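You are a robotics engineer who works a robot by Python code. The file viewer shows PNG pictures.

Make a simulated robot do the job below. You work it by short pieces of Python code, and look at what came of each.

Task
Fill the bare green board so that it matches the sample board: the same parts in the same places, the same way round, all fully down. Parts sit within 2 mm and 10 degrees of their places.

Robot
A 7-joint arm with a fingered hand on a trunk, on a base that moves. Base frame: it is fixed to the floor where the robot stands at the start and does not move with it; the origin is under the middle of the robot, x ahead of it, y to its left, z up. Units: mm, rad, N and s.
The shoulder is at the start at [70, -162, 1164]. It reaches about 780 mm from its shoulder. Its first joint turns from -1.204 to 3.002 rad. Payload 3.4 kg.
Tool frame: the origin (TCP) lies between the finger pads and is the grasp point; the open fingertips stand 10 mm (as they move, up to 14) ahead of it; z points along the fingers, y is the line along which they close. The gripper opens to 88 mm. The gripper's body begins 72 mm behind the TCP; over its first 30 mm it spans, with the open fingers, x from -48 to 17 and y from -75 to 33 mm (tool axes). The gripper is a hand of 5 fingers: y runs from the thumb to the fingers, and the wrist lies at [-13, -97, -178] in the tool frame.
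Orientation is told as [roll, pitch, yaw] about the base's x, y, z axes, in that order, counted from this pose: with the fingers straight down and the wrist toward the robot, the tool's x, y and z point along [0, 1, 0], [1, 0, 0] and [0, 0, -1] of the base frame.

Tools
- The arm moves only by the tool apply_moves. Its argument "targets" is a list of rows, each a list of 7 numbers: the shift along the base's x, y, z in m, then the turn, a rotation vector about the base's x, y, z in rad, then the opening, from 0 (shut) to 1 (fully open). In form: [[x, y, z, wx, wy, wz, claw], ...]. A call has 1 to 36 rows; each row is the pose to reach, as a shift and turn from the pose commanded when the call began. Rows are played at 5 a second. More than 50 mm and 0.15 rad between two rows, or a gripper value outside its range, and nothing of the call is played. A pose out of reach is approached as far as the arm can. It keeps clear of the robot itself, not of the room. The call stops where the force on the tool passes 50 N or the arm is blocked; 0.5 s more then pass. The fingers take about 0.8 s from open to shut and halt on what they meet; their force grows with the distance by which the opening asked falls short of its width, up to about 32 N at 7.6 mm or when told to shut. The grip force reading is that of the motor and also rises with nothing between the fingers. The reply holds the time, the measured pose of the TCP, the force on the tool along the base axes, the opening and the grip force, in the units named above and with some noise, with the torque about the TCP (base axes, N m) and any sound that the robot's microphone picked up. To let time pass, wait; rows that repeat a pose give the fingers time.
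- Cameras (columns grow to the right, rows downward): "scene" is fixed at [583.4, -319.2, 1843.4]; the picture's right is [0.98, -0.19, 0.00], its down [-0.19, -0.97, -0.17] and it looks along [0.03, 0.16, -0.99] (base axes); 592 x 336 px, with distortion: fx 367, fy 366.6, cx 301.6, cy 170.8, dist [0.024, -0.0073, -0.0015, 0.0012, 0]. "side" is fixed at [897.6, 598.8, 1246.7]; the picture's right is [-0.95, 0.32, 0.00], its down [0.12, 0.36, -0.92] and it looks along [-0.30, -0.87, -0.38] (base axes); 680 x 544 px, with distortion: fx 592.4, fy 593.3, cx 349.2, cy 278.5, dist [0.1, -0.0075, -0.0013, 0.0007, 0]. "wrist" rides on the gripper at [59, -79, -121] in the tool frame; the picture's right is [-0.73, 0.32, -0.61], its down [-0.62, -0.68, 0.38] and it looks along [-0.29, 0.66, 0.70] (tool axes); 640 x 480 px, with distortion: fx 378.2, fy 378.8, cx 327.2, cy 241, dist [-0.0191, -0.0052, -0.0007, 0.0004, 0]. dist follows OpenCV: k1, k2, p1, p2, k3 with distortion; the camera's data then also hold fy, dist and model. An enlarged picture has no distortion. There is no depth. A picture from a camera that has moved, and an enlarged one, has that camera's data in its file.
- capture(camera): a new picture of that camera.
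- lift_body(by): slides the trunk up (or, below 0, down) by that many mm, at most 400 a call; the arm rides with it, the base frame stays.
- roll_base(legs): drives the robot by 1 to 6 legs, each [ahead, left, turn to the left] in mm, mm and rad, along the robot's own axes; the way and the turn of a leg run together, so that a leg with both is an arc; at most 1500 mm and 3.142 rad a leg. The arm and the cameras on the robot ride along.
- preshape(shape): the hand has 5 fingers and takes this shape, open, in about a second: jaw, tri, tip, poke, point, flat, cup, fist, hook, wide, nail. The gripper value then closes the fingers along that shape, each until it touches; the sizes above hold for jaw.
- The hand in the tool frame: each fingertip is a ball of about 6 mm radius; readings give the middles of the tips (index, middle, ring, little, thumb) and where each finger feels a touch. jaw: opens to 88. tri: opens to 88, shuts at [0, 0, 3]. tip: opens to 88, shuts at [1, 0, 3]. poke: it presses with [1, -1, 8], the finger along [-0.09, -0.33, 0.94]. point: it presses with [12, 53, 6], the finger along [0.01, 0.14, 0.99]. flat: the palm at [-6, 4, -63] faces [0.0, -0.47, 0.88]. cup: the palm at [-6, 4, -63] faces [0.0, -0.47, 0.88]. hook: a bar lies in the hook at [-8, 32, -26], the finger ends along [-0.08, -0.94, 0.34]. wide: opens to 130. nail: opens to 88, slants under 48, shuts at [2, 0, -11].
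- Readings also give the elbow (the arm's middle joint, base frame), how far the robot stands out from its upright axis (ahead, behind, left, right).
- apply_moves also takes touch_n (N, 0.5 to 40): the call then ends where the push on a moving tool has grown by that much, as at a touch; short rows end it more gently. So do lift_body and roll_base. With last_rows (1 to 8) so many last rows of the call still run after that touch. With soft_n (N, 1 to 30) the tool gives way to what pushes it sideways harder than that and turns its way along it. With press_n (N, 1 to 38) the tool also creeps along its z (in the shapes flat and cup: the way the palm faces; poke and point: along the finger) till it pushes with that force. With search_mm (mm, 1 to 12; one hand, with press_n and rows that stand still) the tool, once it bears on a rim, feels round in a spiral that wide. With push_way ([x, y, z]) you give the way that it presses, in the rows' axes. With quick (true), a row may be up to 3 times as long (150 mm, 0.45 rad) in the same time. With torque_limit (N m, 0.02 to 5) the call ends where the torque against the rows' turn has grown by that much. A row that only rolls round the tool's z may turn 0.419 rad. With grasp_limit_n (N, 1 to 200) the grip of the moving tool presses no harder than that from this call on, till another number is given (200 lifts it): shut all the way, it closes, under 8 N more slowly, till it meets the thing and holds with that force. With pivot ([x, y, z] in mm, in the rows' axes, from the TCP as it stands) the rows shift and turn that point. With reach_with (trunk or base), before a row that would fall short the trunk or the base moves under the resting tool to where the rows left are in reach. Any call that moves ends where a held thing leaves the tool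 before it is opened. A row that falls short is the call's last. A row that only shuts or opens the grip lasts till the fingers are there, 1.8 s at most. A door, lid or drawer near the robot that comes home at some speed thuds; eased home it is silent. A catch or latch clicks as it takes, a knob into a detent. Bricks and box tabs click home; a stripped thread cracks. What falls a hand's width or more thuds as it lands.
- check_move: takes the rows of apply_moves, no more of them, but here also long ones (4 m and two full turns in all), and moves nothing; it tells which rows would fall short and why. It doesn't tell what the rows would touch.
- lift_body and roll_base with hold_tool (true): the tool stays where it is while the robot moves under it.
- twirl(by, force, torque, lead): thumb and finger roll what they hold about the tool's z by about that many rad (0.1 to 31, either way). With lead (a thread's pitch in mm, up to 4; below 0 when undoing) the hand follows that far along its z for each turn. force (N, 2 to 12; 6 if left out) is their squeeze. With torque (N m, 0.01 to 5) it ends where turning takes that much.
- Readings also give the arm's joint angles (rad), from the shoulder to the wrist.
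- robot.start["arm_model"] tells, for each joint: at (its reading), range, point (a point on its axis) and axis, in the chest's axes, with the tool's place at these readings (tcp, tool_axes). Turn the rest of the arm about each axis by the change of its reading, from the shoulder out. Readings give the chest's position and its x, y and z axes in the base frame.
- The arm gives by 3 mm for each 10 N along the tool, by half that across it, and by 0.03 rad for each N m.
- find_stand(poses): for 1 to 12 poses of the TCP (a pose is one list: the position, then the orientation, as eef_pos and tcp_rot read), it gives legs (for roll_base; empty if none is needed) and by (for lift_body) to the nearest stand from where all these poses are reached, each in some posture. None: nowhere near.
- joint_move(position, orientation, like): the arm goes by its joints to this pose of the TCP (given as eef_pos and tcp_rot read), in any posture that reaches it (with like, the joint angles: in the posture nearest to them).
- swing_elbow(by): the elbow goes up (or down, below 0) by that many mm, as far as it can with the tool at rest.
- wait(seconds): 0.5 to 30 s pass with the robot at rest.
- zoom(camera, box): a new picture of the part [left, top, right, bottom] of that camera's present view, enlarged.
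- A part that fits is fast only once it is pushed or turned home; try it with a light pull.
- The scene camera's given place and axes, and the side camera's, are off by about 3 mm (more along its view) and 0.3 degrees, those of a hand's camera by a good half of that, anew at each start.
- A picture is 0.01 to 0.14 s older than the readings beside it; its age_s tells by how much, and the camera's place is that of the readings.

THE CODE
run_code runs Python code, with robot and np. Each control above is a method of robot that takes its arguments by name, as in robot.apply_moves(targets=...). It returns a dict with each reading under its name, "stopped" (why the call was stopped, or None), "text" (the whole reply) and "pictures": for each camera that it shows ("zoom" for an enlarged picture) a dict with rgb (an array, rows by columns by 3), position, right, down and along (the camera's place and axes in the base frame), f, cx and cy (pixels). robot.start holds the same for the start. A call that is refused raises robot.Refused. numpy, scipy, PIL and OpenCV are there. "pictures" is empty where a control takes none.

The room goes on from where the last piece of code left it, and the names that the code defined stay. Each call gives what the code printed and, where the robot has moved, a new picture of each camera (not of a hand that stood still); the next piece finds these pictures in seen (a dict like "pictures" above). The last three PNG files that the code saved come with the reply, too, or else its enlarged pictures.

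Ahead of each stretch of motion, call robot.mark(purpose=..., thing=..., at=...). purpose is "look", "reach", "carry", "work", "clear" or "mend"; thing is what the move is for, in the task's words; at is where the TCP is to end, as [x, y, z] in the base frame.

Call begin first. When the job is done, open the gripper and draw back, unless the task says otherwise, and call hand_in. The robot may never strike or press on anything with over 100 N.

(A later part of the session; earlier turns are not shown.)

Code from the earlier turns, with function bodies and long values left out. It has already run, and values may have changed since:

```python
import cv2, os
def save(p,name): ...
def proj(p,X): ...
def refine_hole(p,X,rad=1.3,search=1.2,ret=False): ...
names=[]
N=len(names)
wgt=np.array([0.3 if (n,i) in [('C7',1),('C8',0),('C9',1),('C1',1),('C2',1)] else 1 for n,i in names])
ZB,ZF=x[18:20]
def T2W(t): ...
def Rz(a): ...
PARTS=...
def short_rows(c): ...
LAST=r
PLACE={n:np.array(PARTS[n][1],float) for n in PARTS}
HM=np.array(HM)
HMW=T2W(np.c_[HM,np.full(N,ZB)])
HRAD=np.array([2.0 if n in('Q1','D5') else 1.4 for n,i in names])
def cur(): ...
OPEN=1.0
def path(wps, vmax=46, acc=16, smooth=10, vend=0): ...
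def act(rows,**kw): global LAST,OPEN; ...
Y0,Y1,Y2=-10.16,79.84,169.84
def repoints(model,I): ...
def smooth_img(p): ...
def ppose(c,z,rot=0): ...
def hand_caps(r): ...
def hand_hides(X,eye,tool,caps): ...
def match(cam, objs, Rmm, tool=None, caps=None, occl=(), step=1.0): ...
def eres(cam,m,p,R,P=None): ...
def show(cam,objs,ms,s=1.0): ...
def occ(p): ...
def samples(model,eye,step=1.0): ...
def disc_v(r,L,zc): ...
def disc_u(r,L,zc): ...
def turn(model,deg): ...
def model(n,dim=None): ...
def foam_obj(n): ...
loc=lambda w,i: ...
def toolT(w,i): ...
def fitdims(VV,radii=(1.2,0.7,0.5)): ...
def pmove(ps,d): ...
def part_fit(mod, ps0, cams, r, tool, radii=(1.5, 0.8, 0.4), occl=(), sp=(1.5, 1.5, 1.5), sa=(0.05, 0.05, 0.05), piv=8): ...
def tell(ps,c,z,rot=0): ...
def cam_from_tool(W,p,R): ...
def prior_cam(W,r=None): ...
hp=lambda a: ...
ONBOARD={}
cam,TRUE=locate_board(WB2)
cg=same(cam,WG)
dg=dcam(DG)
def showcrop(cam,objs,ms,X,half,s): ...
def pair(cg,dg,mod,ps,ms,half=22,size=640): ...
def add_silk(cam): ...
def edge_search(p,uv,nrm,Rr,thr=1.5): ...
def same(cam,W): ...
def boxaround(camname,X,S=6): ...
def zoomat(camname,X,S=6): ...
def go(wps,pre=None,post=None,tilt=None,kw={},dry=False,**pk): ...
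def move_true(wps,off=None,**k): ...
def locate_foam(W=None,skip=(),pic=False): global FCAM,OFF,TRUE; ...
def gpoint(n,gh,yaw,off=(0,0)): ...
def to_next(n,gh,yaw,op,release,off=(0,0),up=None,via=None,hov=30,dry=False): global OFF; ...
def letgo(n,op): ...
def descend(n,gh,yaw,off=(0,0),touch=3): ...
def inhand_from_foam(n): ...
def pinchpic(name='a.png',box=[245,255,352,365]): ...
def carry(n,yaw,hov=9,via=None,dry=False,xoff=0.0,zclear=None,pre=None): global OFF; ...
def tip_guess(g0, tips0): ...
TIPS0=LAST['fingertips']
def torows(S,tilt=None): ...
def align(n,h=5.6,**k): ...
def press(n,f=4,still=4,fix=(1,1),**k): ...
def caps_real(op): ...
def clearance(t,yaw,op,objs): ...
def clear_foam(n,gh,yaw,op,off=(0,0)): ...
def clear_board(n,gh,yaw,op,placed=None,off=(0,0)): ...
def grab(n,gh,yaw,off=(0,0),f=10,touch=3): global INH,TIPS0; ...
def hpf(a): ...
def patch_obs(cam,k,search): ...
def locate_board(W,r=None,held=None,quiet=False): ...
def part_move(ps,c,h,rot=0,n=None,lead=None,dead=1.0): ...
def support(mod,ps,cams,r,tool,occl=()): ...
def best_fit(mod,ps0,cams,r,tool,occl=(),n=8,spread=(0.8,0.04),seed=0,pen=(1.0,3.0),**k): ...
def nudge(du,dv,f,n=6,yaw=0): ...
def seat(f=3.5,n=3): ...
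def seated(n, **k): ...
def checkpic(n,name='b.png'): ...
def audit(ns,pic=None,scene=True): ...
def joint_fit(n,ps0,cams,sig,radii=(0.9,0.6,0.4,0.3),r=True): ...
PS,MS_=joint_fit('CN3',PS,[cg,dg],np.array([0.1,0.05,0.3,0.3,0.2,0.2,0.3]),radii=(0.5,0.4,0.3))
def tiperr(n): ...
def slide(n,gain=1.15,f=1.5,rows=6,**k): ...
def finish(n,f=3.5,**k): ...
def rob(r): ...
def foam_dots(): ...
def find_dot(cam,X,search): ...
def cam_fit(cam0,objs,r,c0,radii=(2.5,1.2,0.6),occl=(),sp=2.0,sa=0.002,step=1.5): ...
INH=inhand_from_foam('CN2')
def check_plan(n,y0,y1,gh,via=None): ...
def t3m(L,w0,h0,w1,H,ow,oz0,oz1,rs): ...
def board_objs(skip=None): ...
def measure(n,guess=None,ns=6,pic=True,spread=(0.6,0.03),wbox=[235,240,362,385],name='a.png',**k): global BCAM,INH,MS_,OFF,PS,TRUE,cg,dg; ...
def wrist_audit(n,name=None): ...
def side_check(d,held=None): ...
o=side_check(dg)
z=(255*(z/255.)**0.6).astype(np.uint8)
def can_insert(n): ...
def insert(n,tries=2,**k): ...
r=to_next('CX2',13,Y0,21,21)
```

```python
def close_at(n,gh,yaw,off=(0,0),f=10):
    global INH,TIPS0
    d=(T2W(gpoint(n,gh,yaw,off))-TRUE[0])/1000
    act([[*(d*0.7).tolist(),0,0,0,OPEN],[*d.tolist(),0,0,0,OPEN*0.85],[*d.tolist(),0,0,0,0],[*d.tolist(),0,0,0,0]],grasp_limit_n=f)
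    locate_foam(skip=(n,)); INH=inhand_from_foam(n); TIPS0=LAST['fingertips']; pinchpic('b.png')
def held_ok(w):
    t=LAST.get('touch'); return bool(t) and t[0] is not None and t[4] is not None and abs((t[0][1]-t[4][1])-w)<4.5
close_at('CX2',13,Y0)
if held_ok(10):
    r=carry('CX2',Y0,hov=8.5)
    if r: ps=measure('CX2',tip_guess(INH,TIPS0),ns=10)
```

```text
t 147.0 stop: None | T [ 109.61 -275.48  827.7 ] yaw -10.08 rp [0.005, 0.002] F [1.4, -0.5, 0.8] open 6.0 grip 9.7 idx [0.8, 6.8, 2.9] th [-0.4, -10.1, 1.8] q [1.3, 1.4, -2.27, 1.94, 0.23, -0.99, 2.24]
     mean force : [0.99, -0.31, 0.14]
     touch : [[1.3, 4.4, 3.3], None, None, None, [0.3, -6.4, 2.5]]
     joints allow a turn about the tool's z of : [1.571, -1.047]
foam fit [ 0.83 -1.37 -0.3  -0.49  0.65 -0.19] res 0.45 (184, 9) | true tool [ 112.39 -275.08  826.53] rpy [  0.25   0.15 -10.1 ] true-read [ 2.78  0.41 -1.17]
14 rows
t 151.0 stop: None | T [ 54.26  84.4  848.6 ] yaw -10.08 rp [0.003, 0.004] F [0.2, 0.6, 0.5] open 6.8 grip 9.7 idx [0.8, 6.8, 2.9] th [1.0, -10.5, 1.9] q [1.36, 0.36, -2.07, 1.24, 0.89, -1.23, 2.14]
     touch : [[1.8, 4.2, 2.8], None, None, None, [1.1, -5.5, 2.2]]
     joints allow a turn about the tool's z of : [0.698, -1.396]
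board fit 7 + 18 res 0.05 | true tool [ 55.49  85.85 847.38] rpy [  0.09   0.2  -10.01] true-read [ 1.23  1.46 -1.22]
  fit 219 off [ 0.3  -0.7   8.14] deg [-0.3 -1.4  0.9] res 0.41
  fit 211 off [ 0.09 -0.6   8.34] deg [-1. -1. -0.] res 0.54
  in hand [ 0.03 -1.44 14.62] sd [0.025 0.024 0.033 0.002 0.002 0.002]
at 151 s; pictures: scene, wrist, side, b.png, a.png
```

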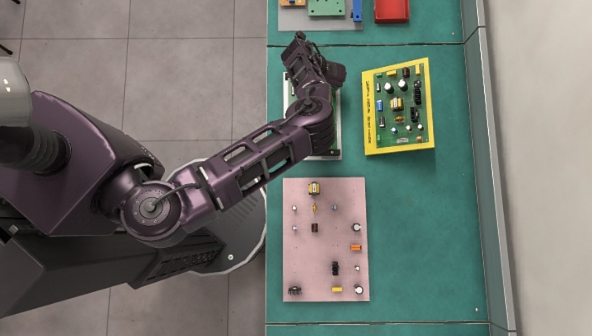

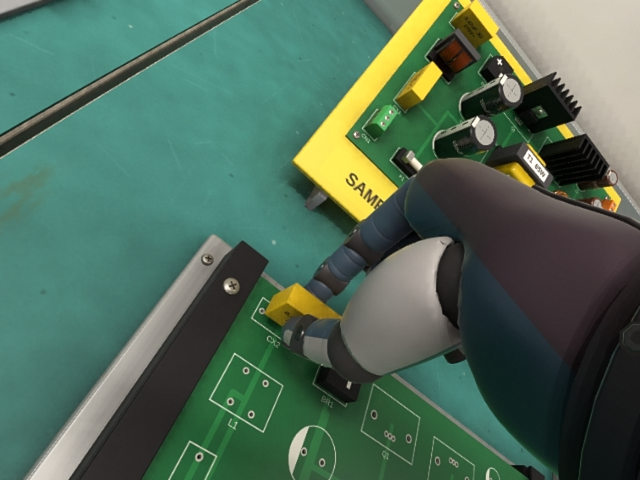

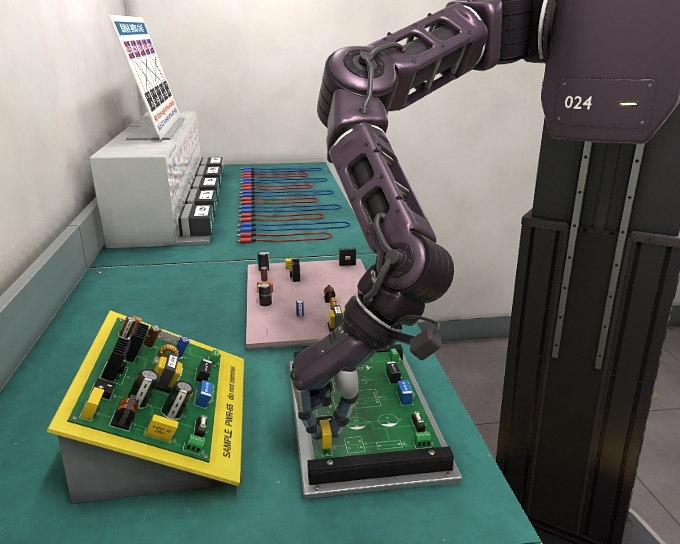

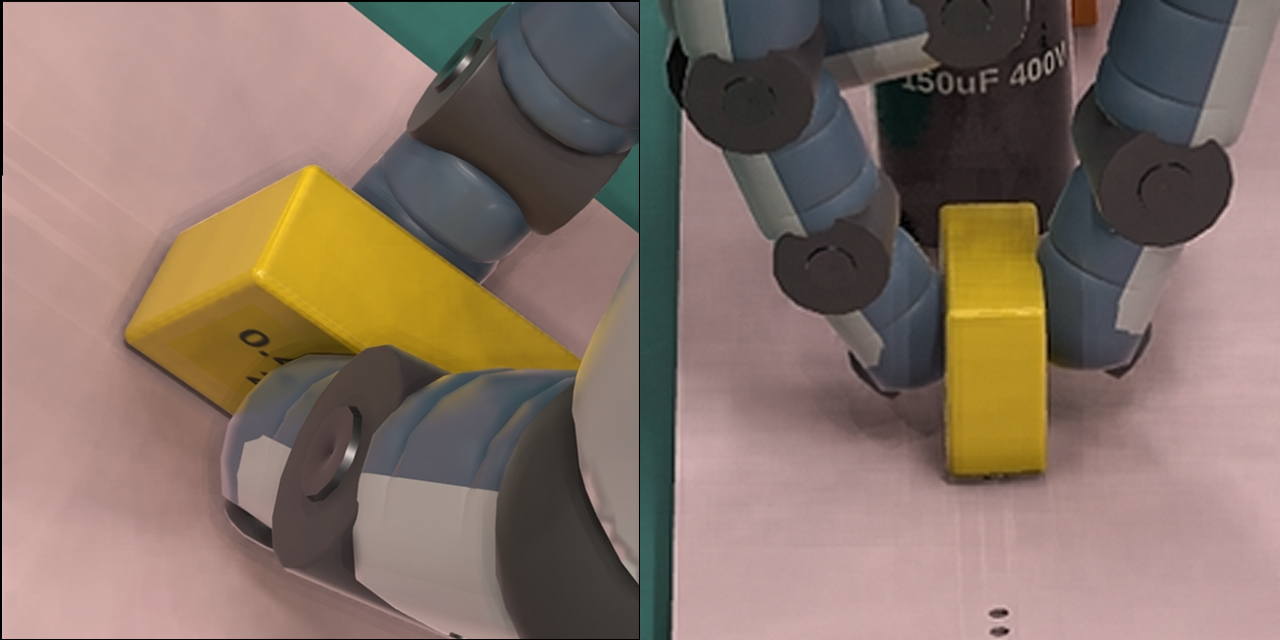

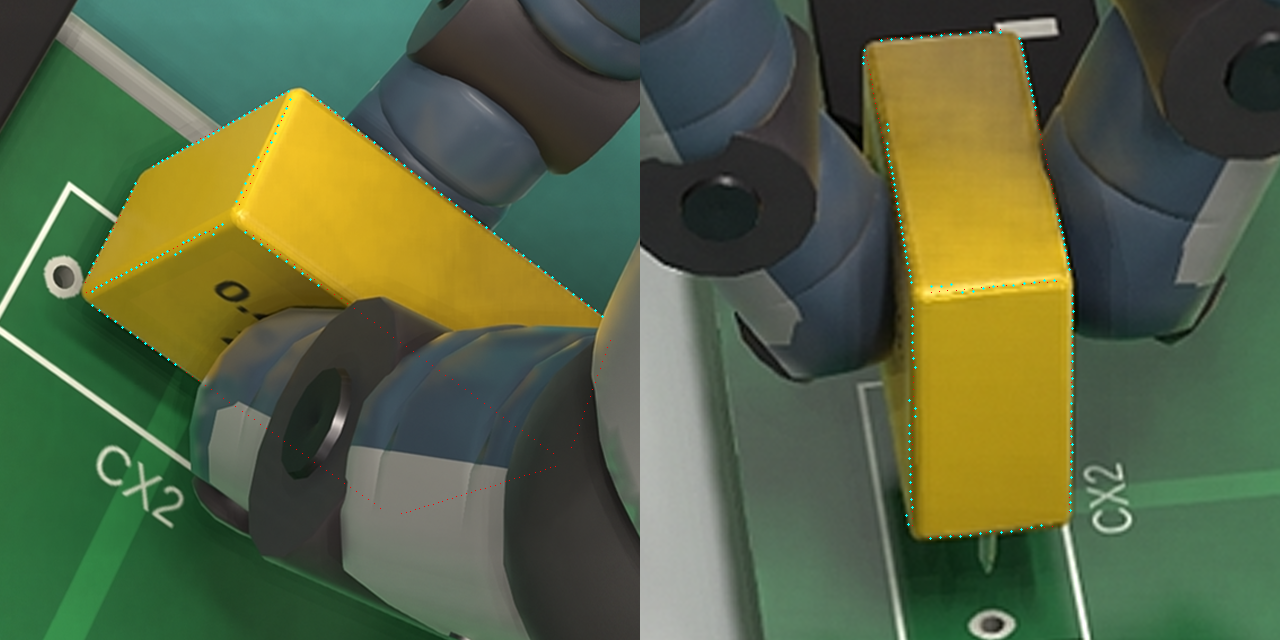

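```python
if can_insert('CX2'): ok=insert('CX2')
print(check_plan('L1',Y1,Y1,17)[:80],clear_foam('L1',17,Y1,34),clear_board('L1',17,Y1,31,list(ONBOARD)+['CX2']))
```

```text
t 151.7 stop: None | T [ 53.43  85.06 845.9 ] yaw -11.06 rp [0.002, 0.024] F [0.5, -0.7, -0.8] open 6.8 grip 10.0 idx [0.8, 6.8, 2.9] th [1.0, -10.5, 1.9] q [1.35, 0.35, -2.06, 1.22, 0.91, -1.23, 2.12]
     touch : [[1.1, 4.9, 2.7], None, None, None, [1.1, -6.5, 1.9]]
     joints allow a turn about the tool's z of : [0.698, -1.396]
board fit 7 + 17 res 0.04 | true tool [ 55.08  86.65 844.99] rpy [  0.06   1.34 -11.  ] true-read [ 1.65  1.59 -0.91]
  fit 217 off [-0.29 -0.1   5.72] deg [-1.3 -0.5 -0.2] res 0.42
  fit 216 off [-0.27 -0.11  5.71] deg [-1.3 -0.5 -0.2] res 0.44
  in hand [-0.19 -1.33 14.67] sd [0.027 0.026 0.037 0.002 0.002 0.002]
t 153.1 stop: None | T [ 54.06  84.97 839.2 ] yaw -11.06 rp [0.002, 0.024] F [-0.4, -0.5, 2.9] open 6.9 grip 9.7 idx [0.8, 6.8, 2.9] th [1.0, -10.5, 1.9] q [1.34, 0.34, -2.06, 1.19, 0.9, -1.21, 2.12]
     mean force : [-0.14, -0.11, 0.28]
     touch : [[1.0, 4.3, 3.0], None, None, None, [0.8, -6.4, 1.9]]
     joints allow a turn about the tool's z of : [0.698, -2.269]
board fit 6 + 14 res 0.05 | true tool [ 55.48  86.77 838.95] rpy [  0.12   1.35 -11.03] true-read [ 1.42  1.8  -0.25]
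  fit 191 off [-0.12  0.05  0.24] deg [-1.  -0.3 -0.2] res 0.38
  fit 190 off [-0.01 -0.02  0.23] deg [-1.1 -0.6 -0.1] res 0.53
  in hand [-0.17 -1.57 14.13] sd [0.029 0.028 0.037 0.002 0.003 0.002]
row 8, 9, 10 (row 8: joint 1 at its end (1 is at the shoulder); short by 81.0 mm [(4.6, 'L2'), (40.3, 'C9'), (44.9, 'C7')] [(6.4, 'rail+'), (13.9, 'BR1'), (21.5, 'CX2')]
at 153 s; pictures: scene, wrist, side, a.png
```

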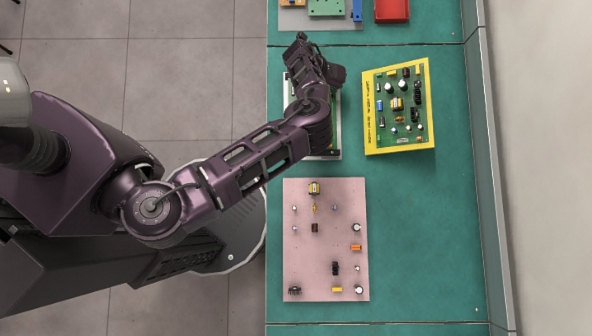

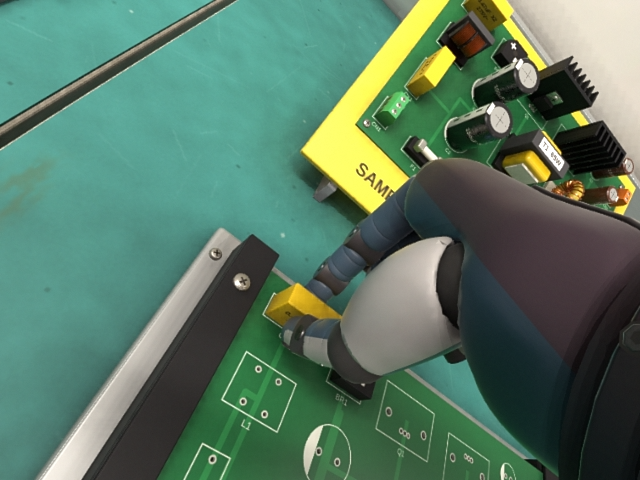

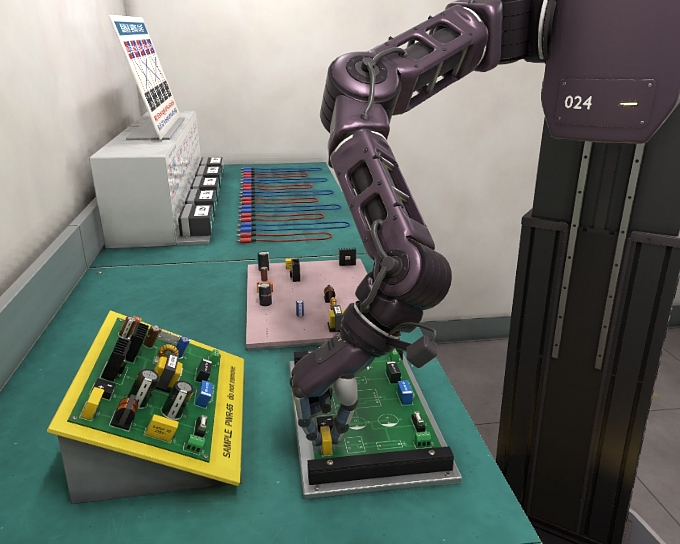

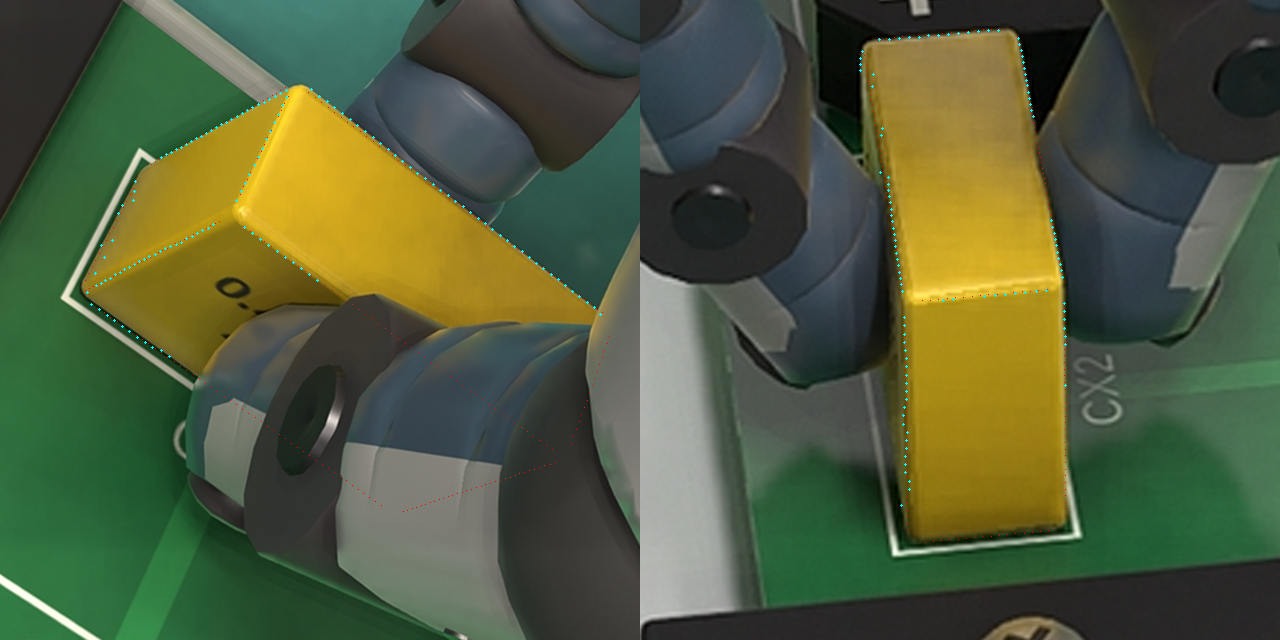

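```python
from PIL import Image
r=robot.capture(camera='scene'); a=r['pictures']['scene']['rgb']
r=robot.capture(camera='side'); b=r['pictures']['side']['rgb']
Image.fromarray(cv2.resize(a,None,fx=2,fy=2,interpolation=cv2.INTER_CUBIC)).save('a.png'); Image.fromarray(cv2.resize(b,None,fx=1.6,fy=1.6,interpolation=cv2.INTER_CUBIC)).save('b.png')
```

```text
at 153 s; pictures: a.png, b.png
```

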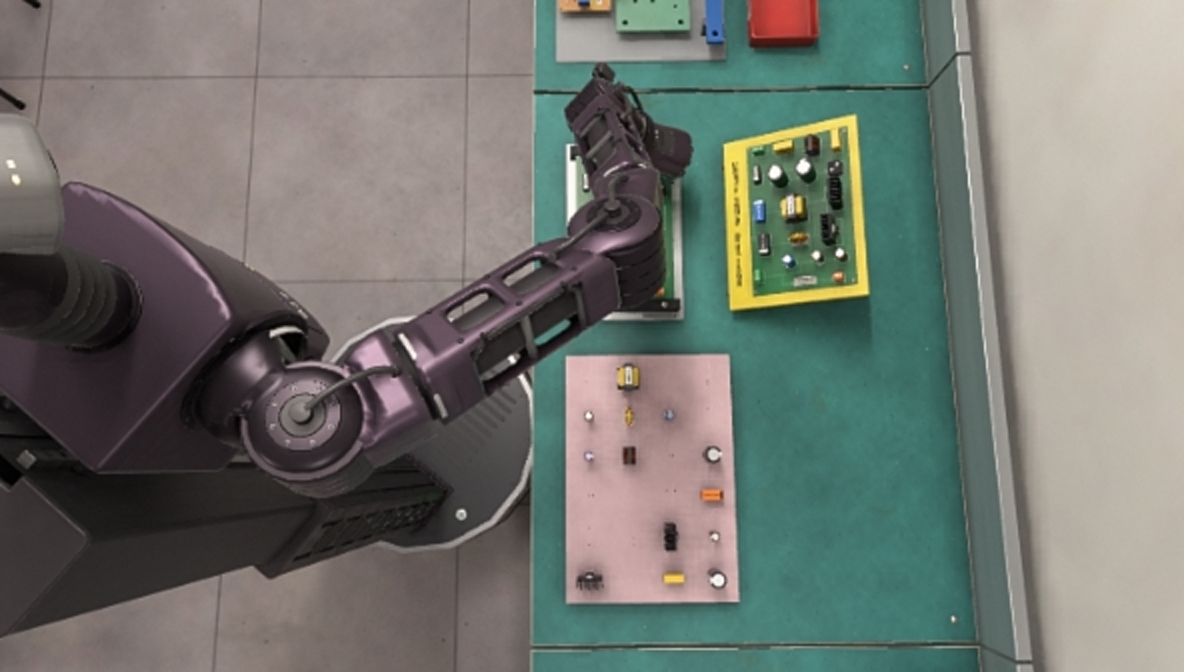

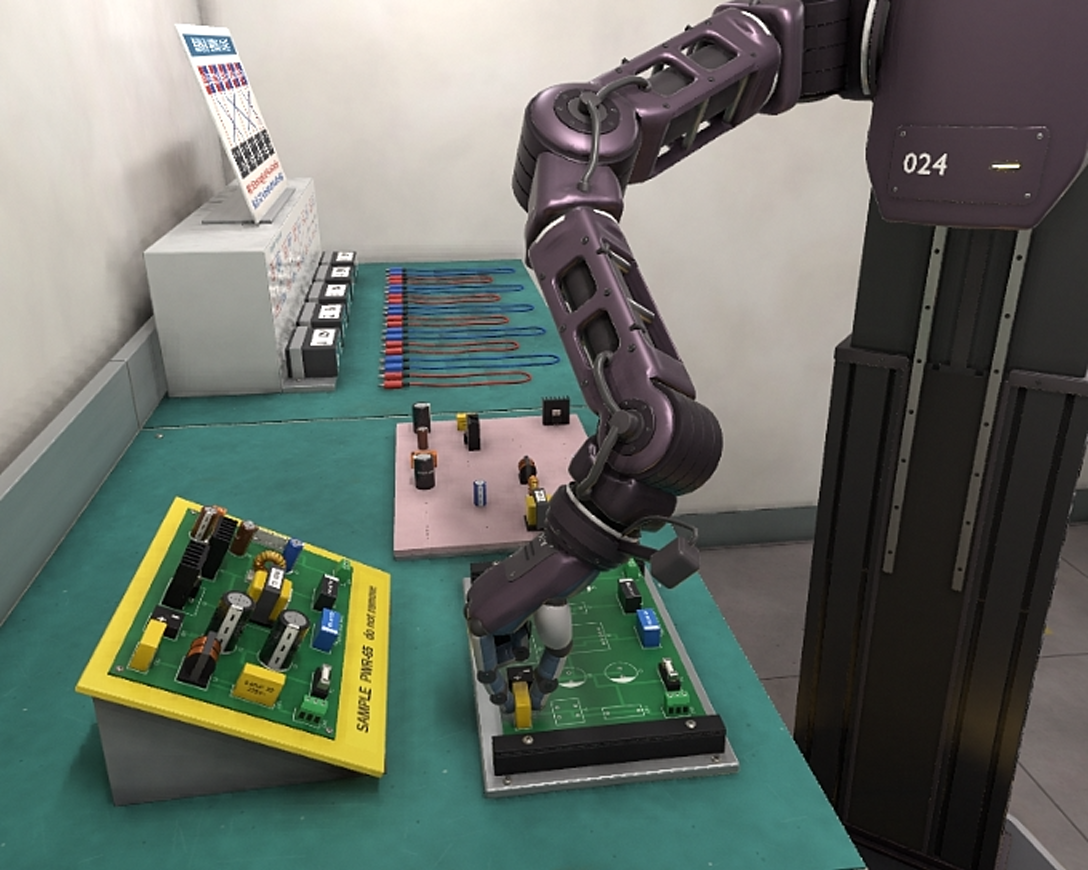

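```python
print(check_plan('L1',Y1,Y1,17))
g=gpoint('L1',17,Y1); b=PLACE['L1']
def lin(A,B,n): return [tuple(np.array(A)+(np.array(B)-np.array(A))*s) for s in np.linspace(0,1,n+1)[1:-1]]
for du,dy,dz in [(0,-30,0),(0,-60,0),(60,0,0),(-60,0,0),(0,20,0),(0,0,60),(60,-40,0),(-60,-40,0)]:
    via=[(10+du,-200,ZB+75+dz,Y1+dy),(15+du,-60,ZB+75+dz,Y1+dy)]
    print(du,dy,dz,check_plan('L1',Y1,Y1,17,via=via))
for n,y0,y1,gh in [('C7',Y0,Y0,20),('C7',Y1,Y1,20),('C7',35,35,20),('C9',Y0,Y1,20),('C8',Y0,Y1,20),('C9',-60,30,20),('C8',-60,30,20),('T1',Y0,Y0,21),('Q1',Y0,Y1,29),('D5',Y0,Y0,29),('CX1',Y1,Y1,13),('C1',Y1,Y0,30),('C2',Y0,Y1,30),('L2',Y2,Y1,20),('L2',Y1,Y0,20),('L2',Y0,Y1,20)]:
    print(n,y0,y1,check_plan(n,y0,y1,gh))
```

```text
row 8, 9, 10 (row 8: joint 1 at its end (1 is at the shoulder); short by 81.0 mm and 0.0 rad; another posture of the arm reaches the last pose; with reach_with the robot looks for a place from which the rows are in reach)
0 -30 0 every row is in reach
fingertips at the last pose, as now be
0 -60 0 every row is in reach
fingertips at the last pose, as now be
60 0 0 row 7, 8, 9 (row 7: joint 1 at its end (1 is at the shoulder); short by 16.0 mm and 0.0 rad; another posture of the arm reaches the last pose; with reach_with the robot looks for a place from which the rows are in reach)
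-60 0 0 every row is in reach
fingertips at the last pose, as now be
0 20 0 row 7, 8, 9 (row 7: joint 1, 2 at its end (1 is at the shoulder); short by 8.0 mm and 0.0 rad; another posture of the arm reaches the last pose; with reach_with the robot looks for a place from which the rows are in reach)
0 0 60 row 8, 9 (row 8: joint 1 at its end (1 is at the shoulder); short by 107.0 mm and 0.0 rad; another posture of the arm reaches the last pose; with reach_with the robot looks for a place from which the rows are in reach)
60 -40 0 every row is in reach
fingertips at the last pose, as now be
-60 -40 0 every row is in reach
fingertips at the last pose, as now be
C7 -10.16 -10.16 row 3, 4, 5, 6, 7 (row 3: joint 3, 6 at its end (1 is at the shoulder); short by 142.0 mm and 0.017 rad; another posture of the arm reaches the last pose; with reach_with the robot looks for a place from which the rows are in reach)
C7 79.84 79.84 every row is in reach
fingertips at the last pose, as now be
C7 35 35 every row is in reach
fingertips at the last pose, as now be
C9 -10.16 79.84 every row is in reach
fingertips at the last pose, as now be
C8 -10.16 79.84 every row is in reach
fingertips at the last pose, as now be
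C9 -60 30 row 5, 6, 7 (row 5: joint 3, 6 at its end (1 is at the shoulder); short by 21.0 mm and 0.0 rad; another posture of the arm reaches the last pose; with reach_with the robot looks for a place from which the rows are in reach)
C8 -60 30 every row is in reach
fingertips at the last pose, as now be
T1 -10.16 -10.16 row 5, 6 (row 5: joint 3, 6 at its end (1 is at the shoulder); short by 18.0 mm and 0.017 rad; another posture of the arm reaches the last pose; with reach_with the robot looks for a place from which the rows are in reach)
Q1 -10.16 79.84 row 3 (row 3: joint 3, 6 at its end (1 is at the shoulder); short by 291.0 mm and 0.017 rad; another posture of the arm reaches the last pose; with reach_with the robot looks for a place from which the rows are in reach)
D5 -10.16 -10.16 every row is in reach
fingertips at the last pose, as now be
CX1 79.84 79.84 row 8, 9, 10 (row 8: joint 1 at its end (1 is at the shoulder); short by 59.0 mm and 0.0 rad; another posture of the arm reaches the last pose; with reach_with the robot looks for a place from which the rows are in reach)
C1 79.84 -10.16 every row is in reach
fingertips at the last pose, as now be
C2 -10.16 79.84 every row is in reach
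fingertips at the last pose, as now be
L2 169.84 79.84 every row is in reach
fingertips at the last pose, as now be
L2 79.84 -10.16 every row is in reach
fingertips at the last pose, as now be
L2 -10.16 79.84 every row is in reach
fingertips at the last pose, as now be
at 153 s; pictures: scene, wrist, side
```

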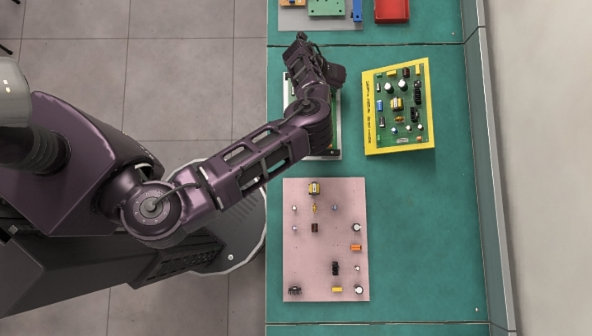

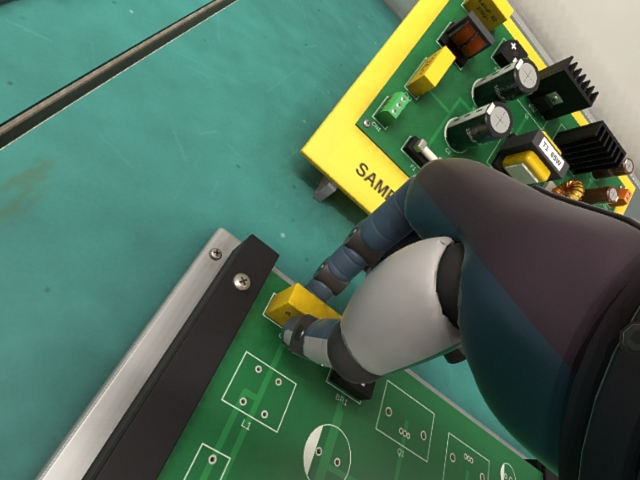

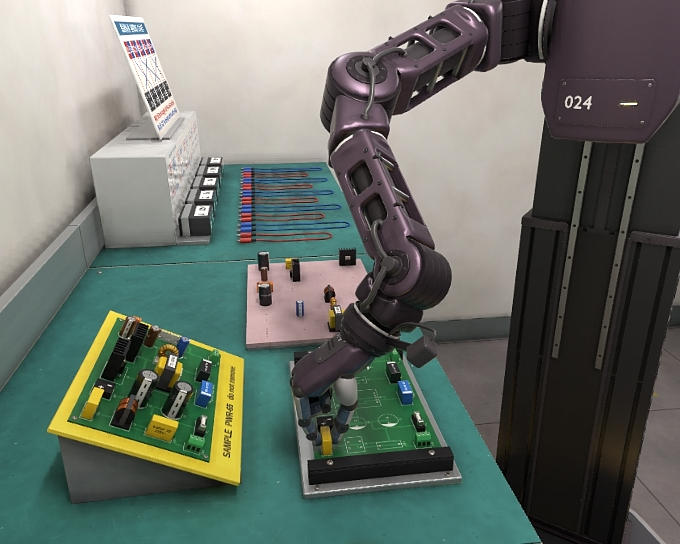

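```python
print(clear_foam('L1',17,Y1,34), clear_board('L1',17,Y1,31,placed=list(ONBOARD)+['CX2']))
letgo('CX2',18)
r=to_next('L1',17,Y1,34,18)
print(r and r['joint angles'], r and r['chest position'])
```

```text
[(4.6, 'L2'), (40.3, 'C9'), (44.9, 'C7')] [(6.4, 'rail+'), (13.9, 'BR1'), (21.5, 'CX2')]
t 154.4 stop: None | T [ 53.7   85.82 839.  ] yaw -11.06 rp [0.002, 0.024] F [0.0, 0.3, -0.3] open 18.4 grip 0.1 idx [1.3, 15.1, 3.0] th [0.6, -14.9, 1.8] q [1.33, 0.34, -2.06, 1.19, 0.9, -1.21, 2.12]
     mean force : [-0.17, -0.2, 1.0]
     joints allow a turn about the tool's z of : [0.698, -2.269]
16 rows
t 158.9 stop: None | T [  -2.76 -330.98  861.7 ] yaw 79.53 rp [0.0, 0.001] F [0.5, -0.5, -0.5] open 33.3 grip 0.1 idx [0.2, 22.7, 4.2] th [-0.5, -22.5, 1.6] q [0.44, 1.76, -1.61, 1.96, 0.54, 0.22, 0.41]
     joints allow a turn about the tool's z of : [0.175, -1.745]
foam fit [ 0.69 -0.41  0.4   0.84  0.6   0.27] res 0.36 (553, 8) | true tool [  -0.82 -329.16  860.91] rpy [ 0.04  0.02 79.54] true-read [ 1.94  1.82 -0.79]
[0.438, 1.761, -1.609, 1.962, 0.536, 0.223, 0.414] [206.2, -175.4, 1254.2]
at 159 s; pictures: scene, wrist, side, f.png
```

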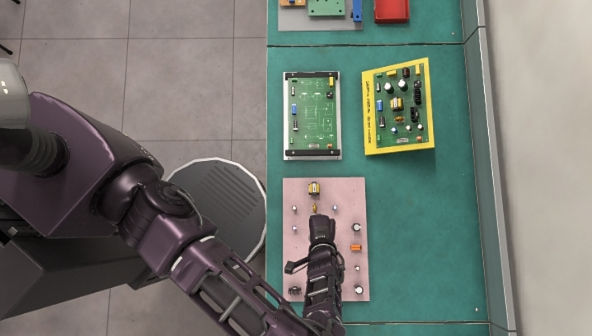

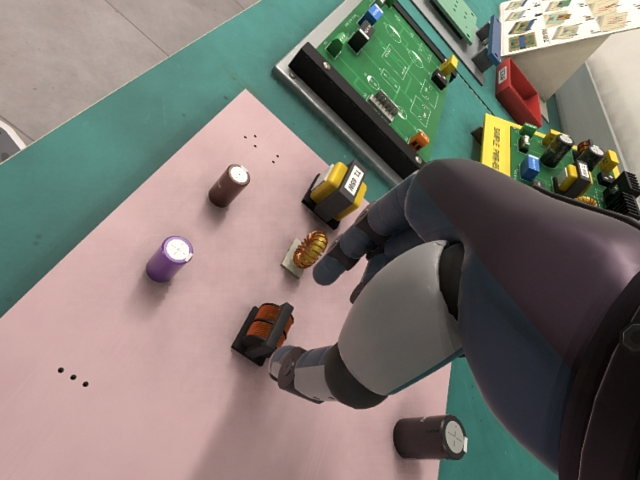

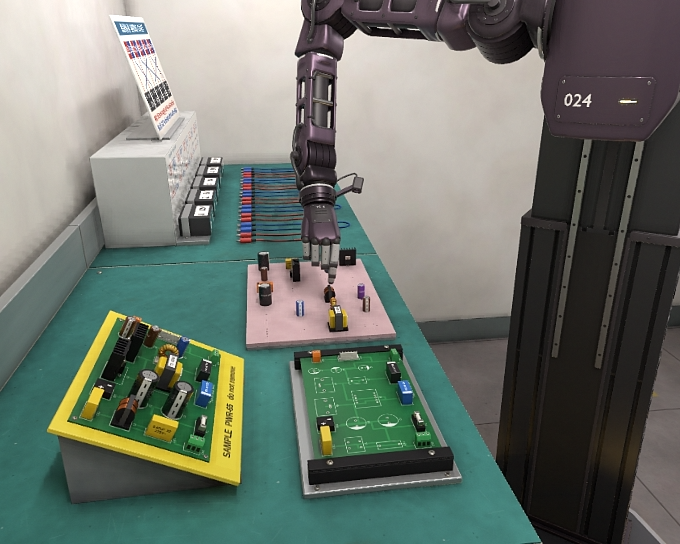

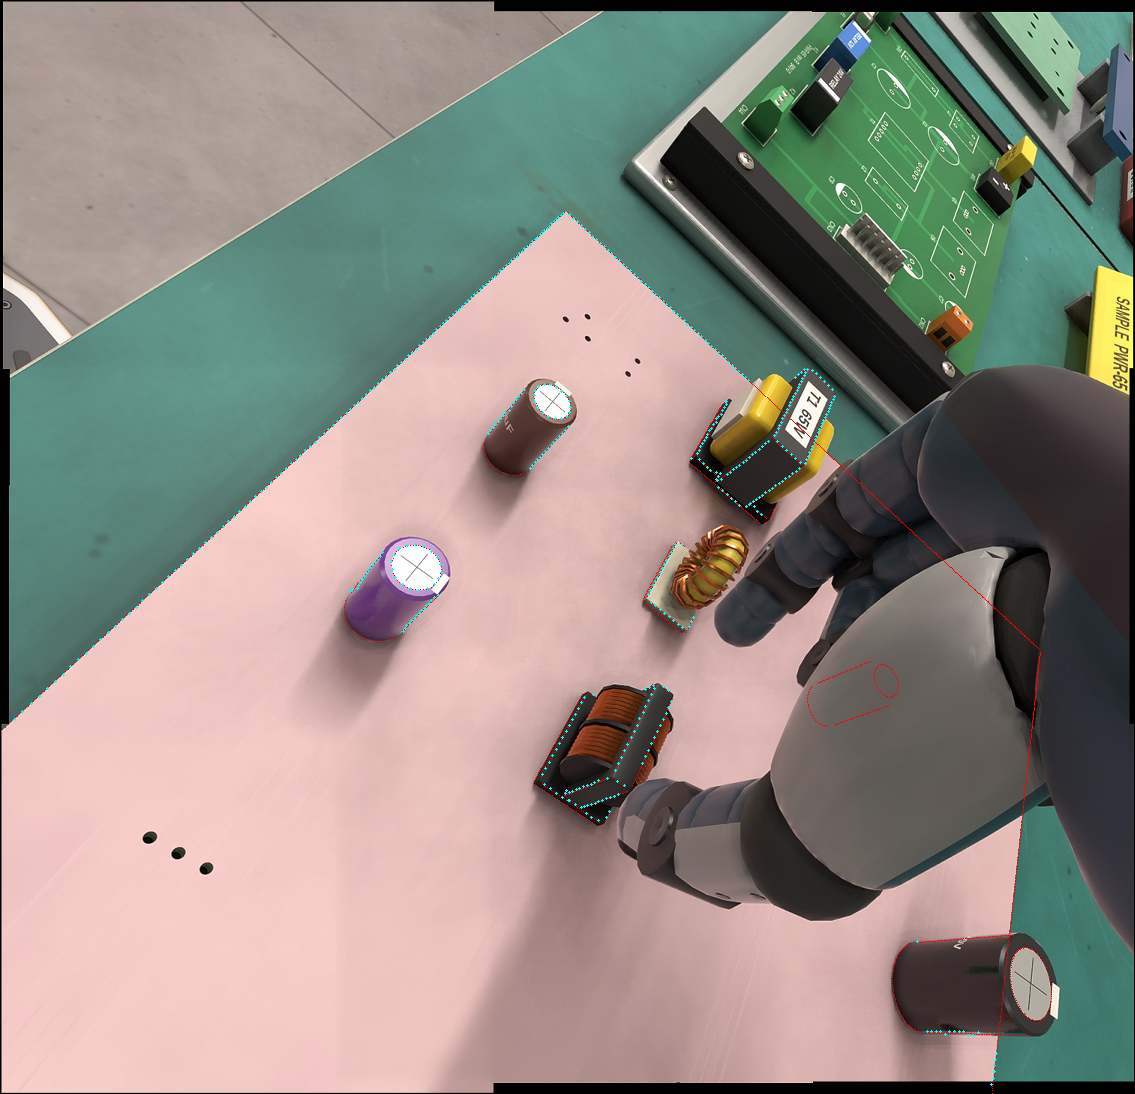

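```python
def check_from_hover(n,y0,y1,gh,via=None,off=(0,0),zclear=None):
    t,y=cur(); g=gpoint(n,gh,y0,off); b=PLACE[n]; tall=max([PARTS[k][3] for k in ONBOARD]+[8])
    S=path([(*t,y,30),(*g,y0,30)],smooth=3)
    S2=path([(*g,y0,30),(g[0],g[1],g[2]+58,y0,30)]+(via or [])+[(b[0],b[1],ZB+gh+3+(zclear or tall+24),y1,30),(b[0],b[1],ZB+gh+3,y1,30)],smooth=11)
    rows=torows(np.vstack([S[-1:],S2])); c=robot.check_move(targets=rows); return len(rows),c.get('would fall short') or c['text'][:30]
print(check_from_hover('L1',Y1,Y1,17))
for du,dy in [(0,-15),(0,-30),(-30,0),(-30,-15)]:
    print(du,dy,check_from_hover('L1',Y1,Y1,17,via=[(10+du,-120,ZB+78,Y1+dy,30)]))
```

```text
(17, 'every row is in reach\nfingerti')
0 -15 (17, 'every row is in reach\nfingerti')
0 -30 (17, 'every row is in reach\nfingerti')
-30 0 (17, 'every row is in reach\nfingerti')
-30 -15 (17, 'every row is in reach\nfingerti')
at 159 s; pictures: scene, wrist, side
```

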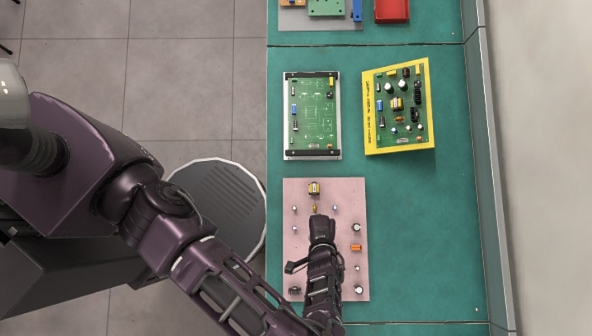

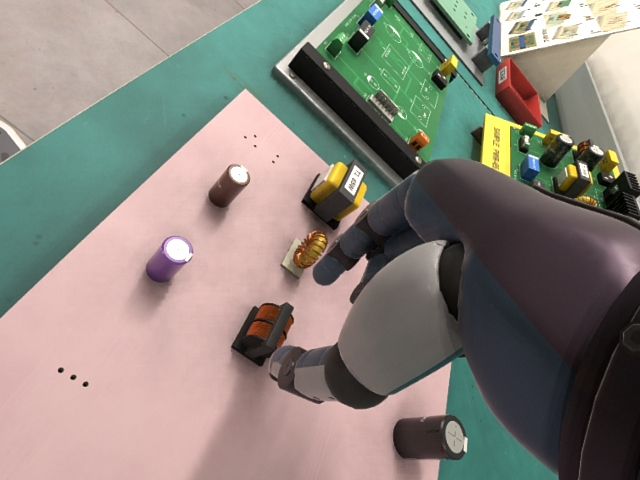

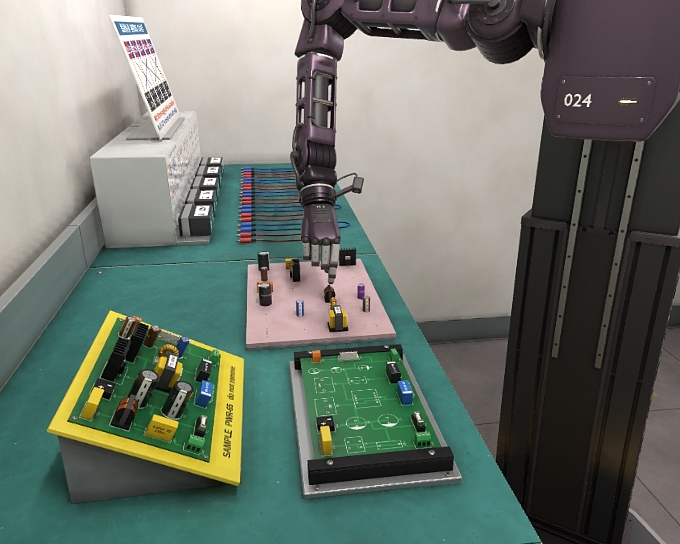

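```python
ok=grab('L1',17,Y1); print(ok, held_ok(24), LAST['touch'], INH[0])
```

```text
5 rows
t 160.6 stop: None | T [  -1.52 -330.55  832.3 ] yaw 80.04 rp [0.003, 0.001] F [0.3, -0.5, -1.2] open 33.3 grip 0.0 idx [0.2, 22.7, 4.2] th [-0.5, -22.5, 1.6] q [0.47, 1.67, -1.68, 1.87, 0.62, 0.25, 0.3]
     joints allow a turn about the tool's z of : [0.0, 0.0]
foam fit [-0.12 -1.16 -0.49  2.15  0.14  0.6 ] res 0.32 (493, 8) | true tool [   0.39 -329.61  831.17] rpy [ 0.2  -0.06 80.08] true-read [ 1.91  0.94 -1.13]
grasp error in tool axes [-0.72 -0.68 -0.01]
t 162.0 stop: None | T [  -1.07 -330.78  831.9 ] yaw 80.04 rp [0.003, 0.0] F [0.0, 1.5, 0.1] open 18.4 grip 10.1 idx [0.1, 15.2, 2.7] th [0.4, -16.2, 1.9] q [0.47, 1.67, -1.68, 1.87, 0.62, 0.25, 0.31]
     mean force : [0.15, 0.42, 0.38]
     touch : [[0.4, 10.8, 3.8], None, None, None, [0.2, -12.5, 2.2]]
     joints allow a turn about the tool's z of : [0.0, 0.0]
True True [[0.4, 10.8, 3.8], None, None, None, [0.2, -12.5, 2.2]] [ 0.651  0.257 20.012]
at 162 s; pictures: scene, wrist, side, a.png
```

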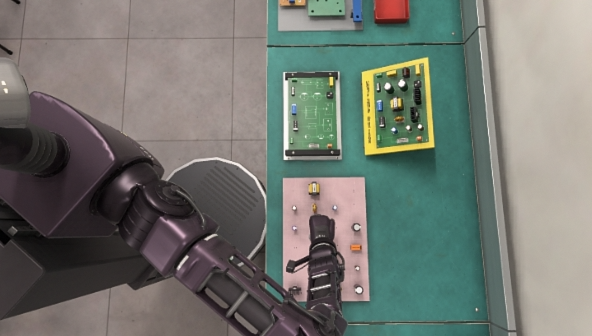

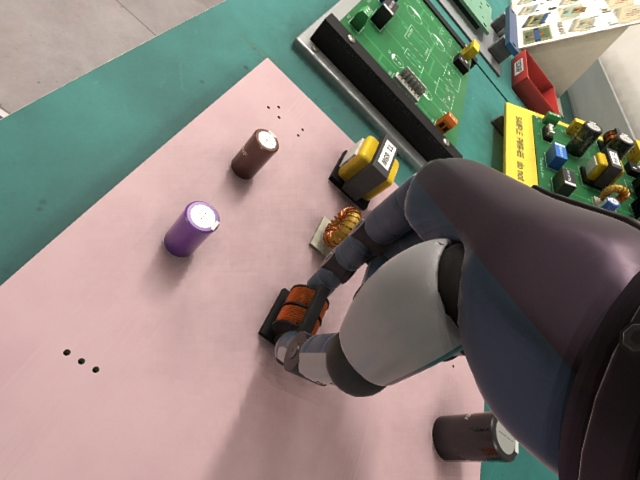

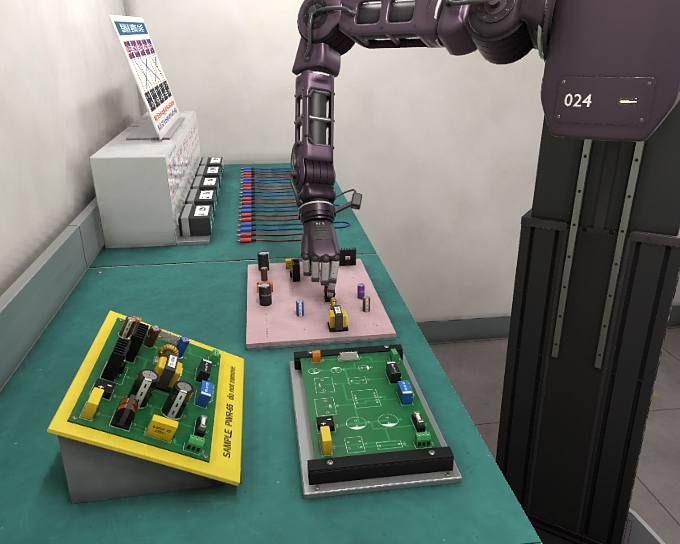

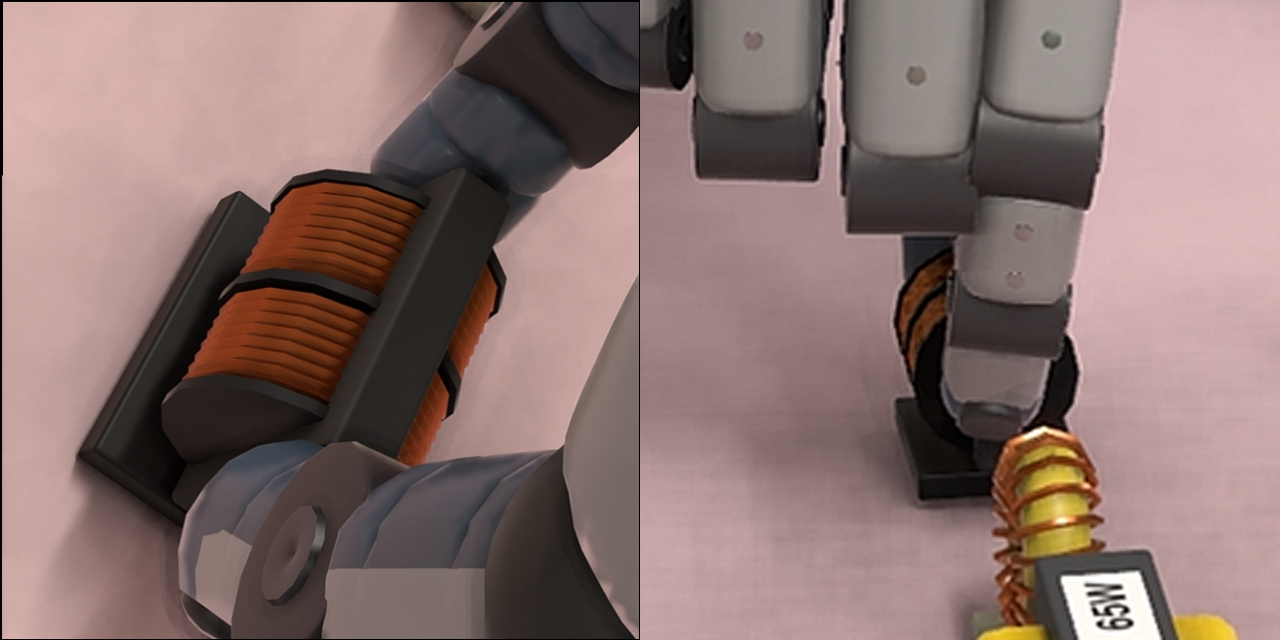

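```python
r=carry('L1',Y1,hov=8.5)
if r: measure('L1',tip_guess(INH,TIPS0),ns=8)
```

```text
15 rows
t 167.1 stop: None | T [ 22.66  83.3  853.7 ] yaw 80.04 rp [0.005, 0.001] F [1.0, 0.9, 0.0] open 18.7 grip 10.2 idx [-0.5, 14.6, 3.6] th [1.5, -17.3, 1.6] q [0.61, 0.51, -0.66, 1.37, 0.92, -1.01, -0.3]
     touch : [[0.3, 10.9, 3.2], None, None, None, [2.2, -12.6, 1.5]]
     joints allow a turn about the tool's z of : [1.396, -1.047]
board fit 6 + 24 res 0.06 | true tool [ 23.14  85.57 852.48] rpy [ 0.12  0.08 80.09] true-read [ 0.48  2.27 -1.22]
  fit 192 off [ 0.08 -2.96  7.97] deg [-0.5  0.7 -4.1] res 0.36
  fit 158 off [ 0.3  -2.06  7.3 ] deg [-5.2  1.5 -5.5] res 0.7
  in hand [ 1.33 -1.9  19.89] sd [0.018 0.032 0.034 0.005 0.002 0.002]
at 167 s; pictures: scene, wrist, side, a.png
```

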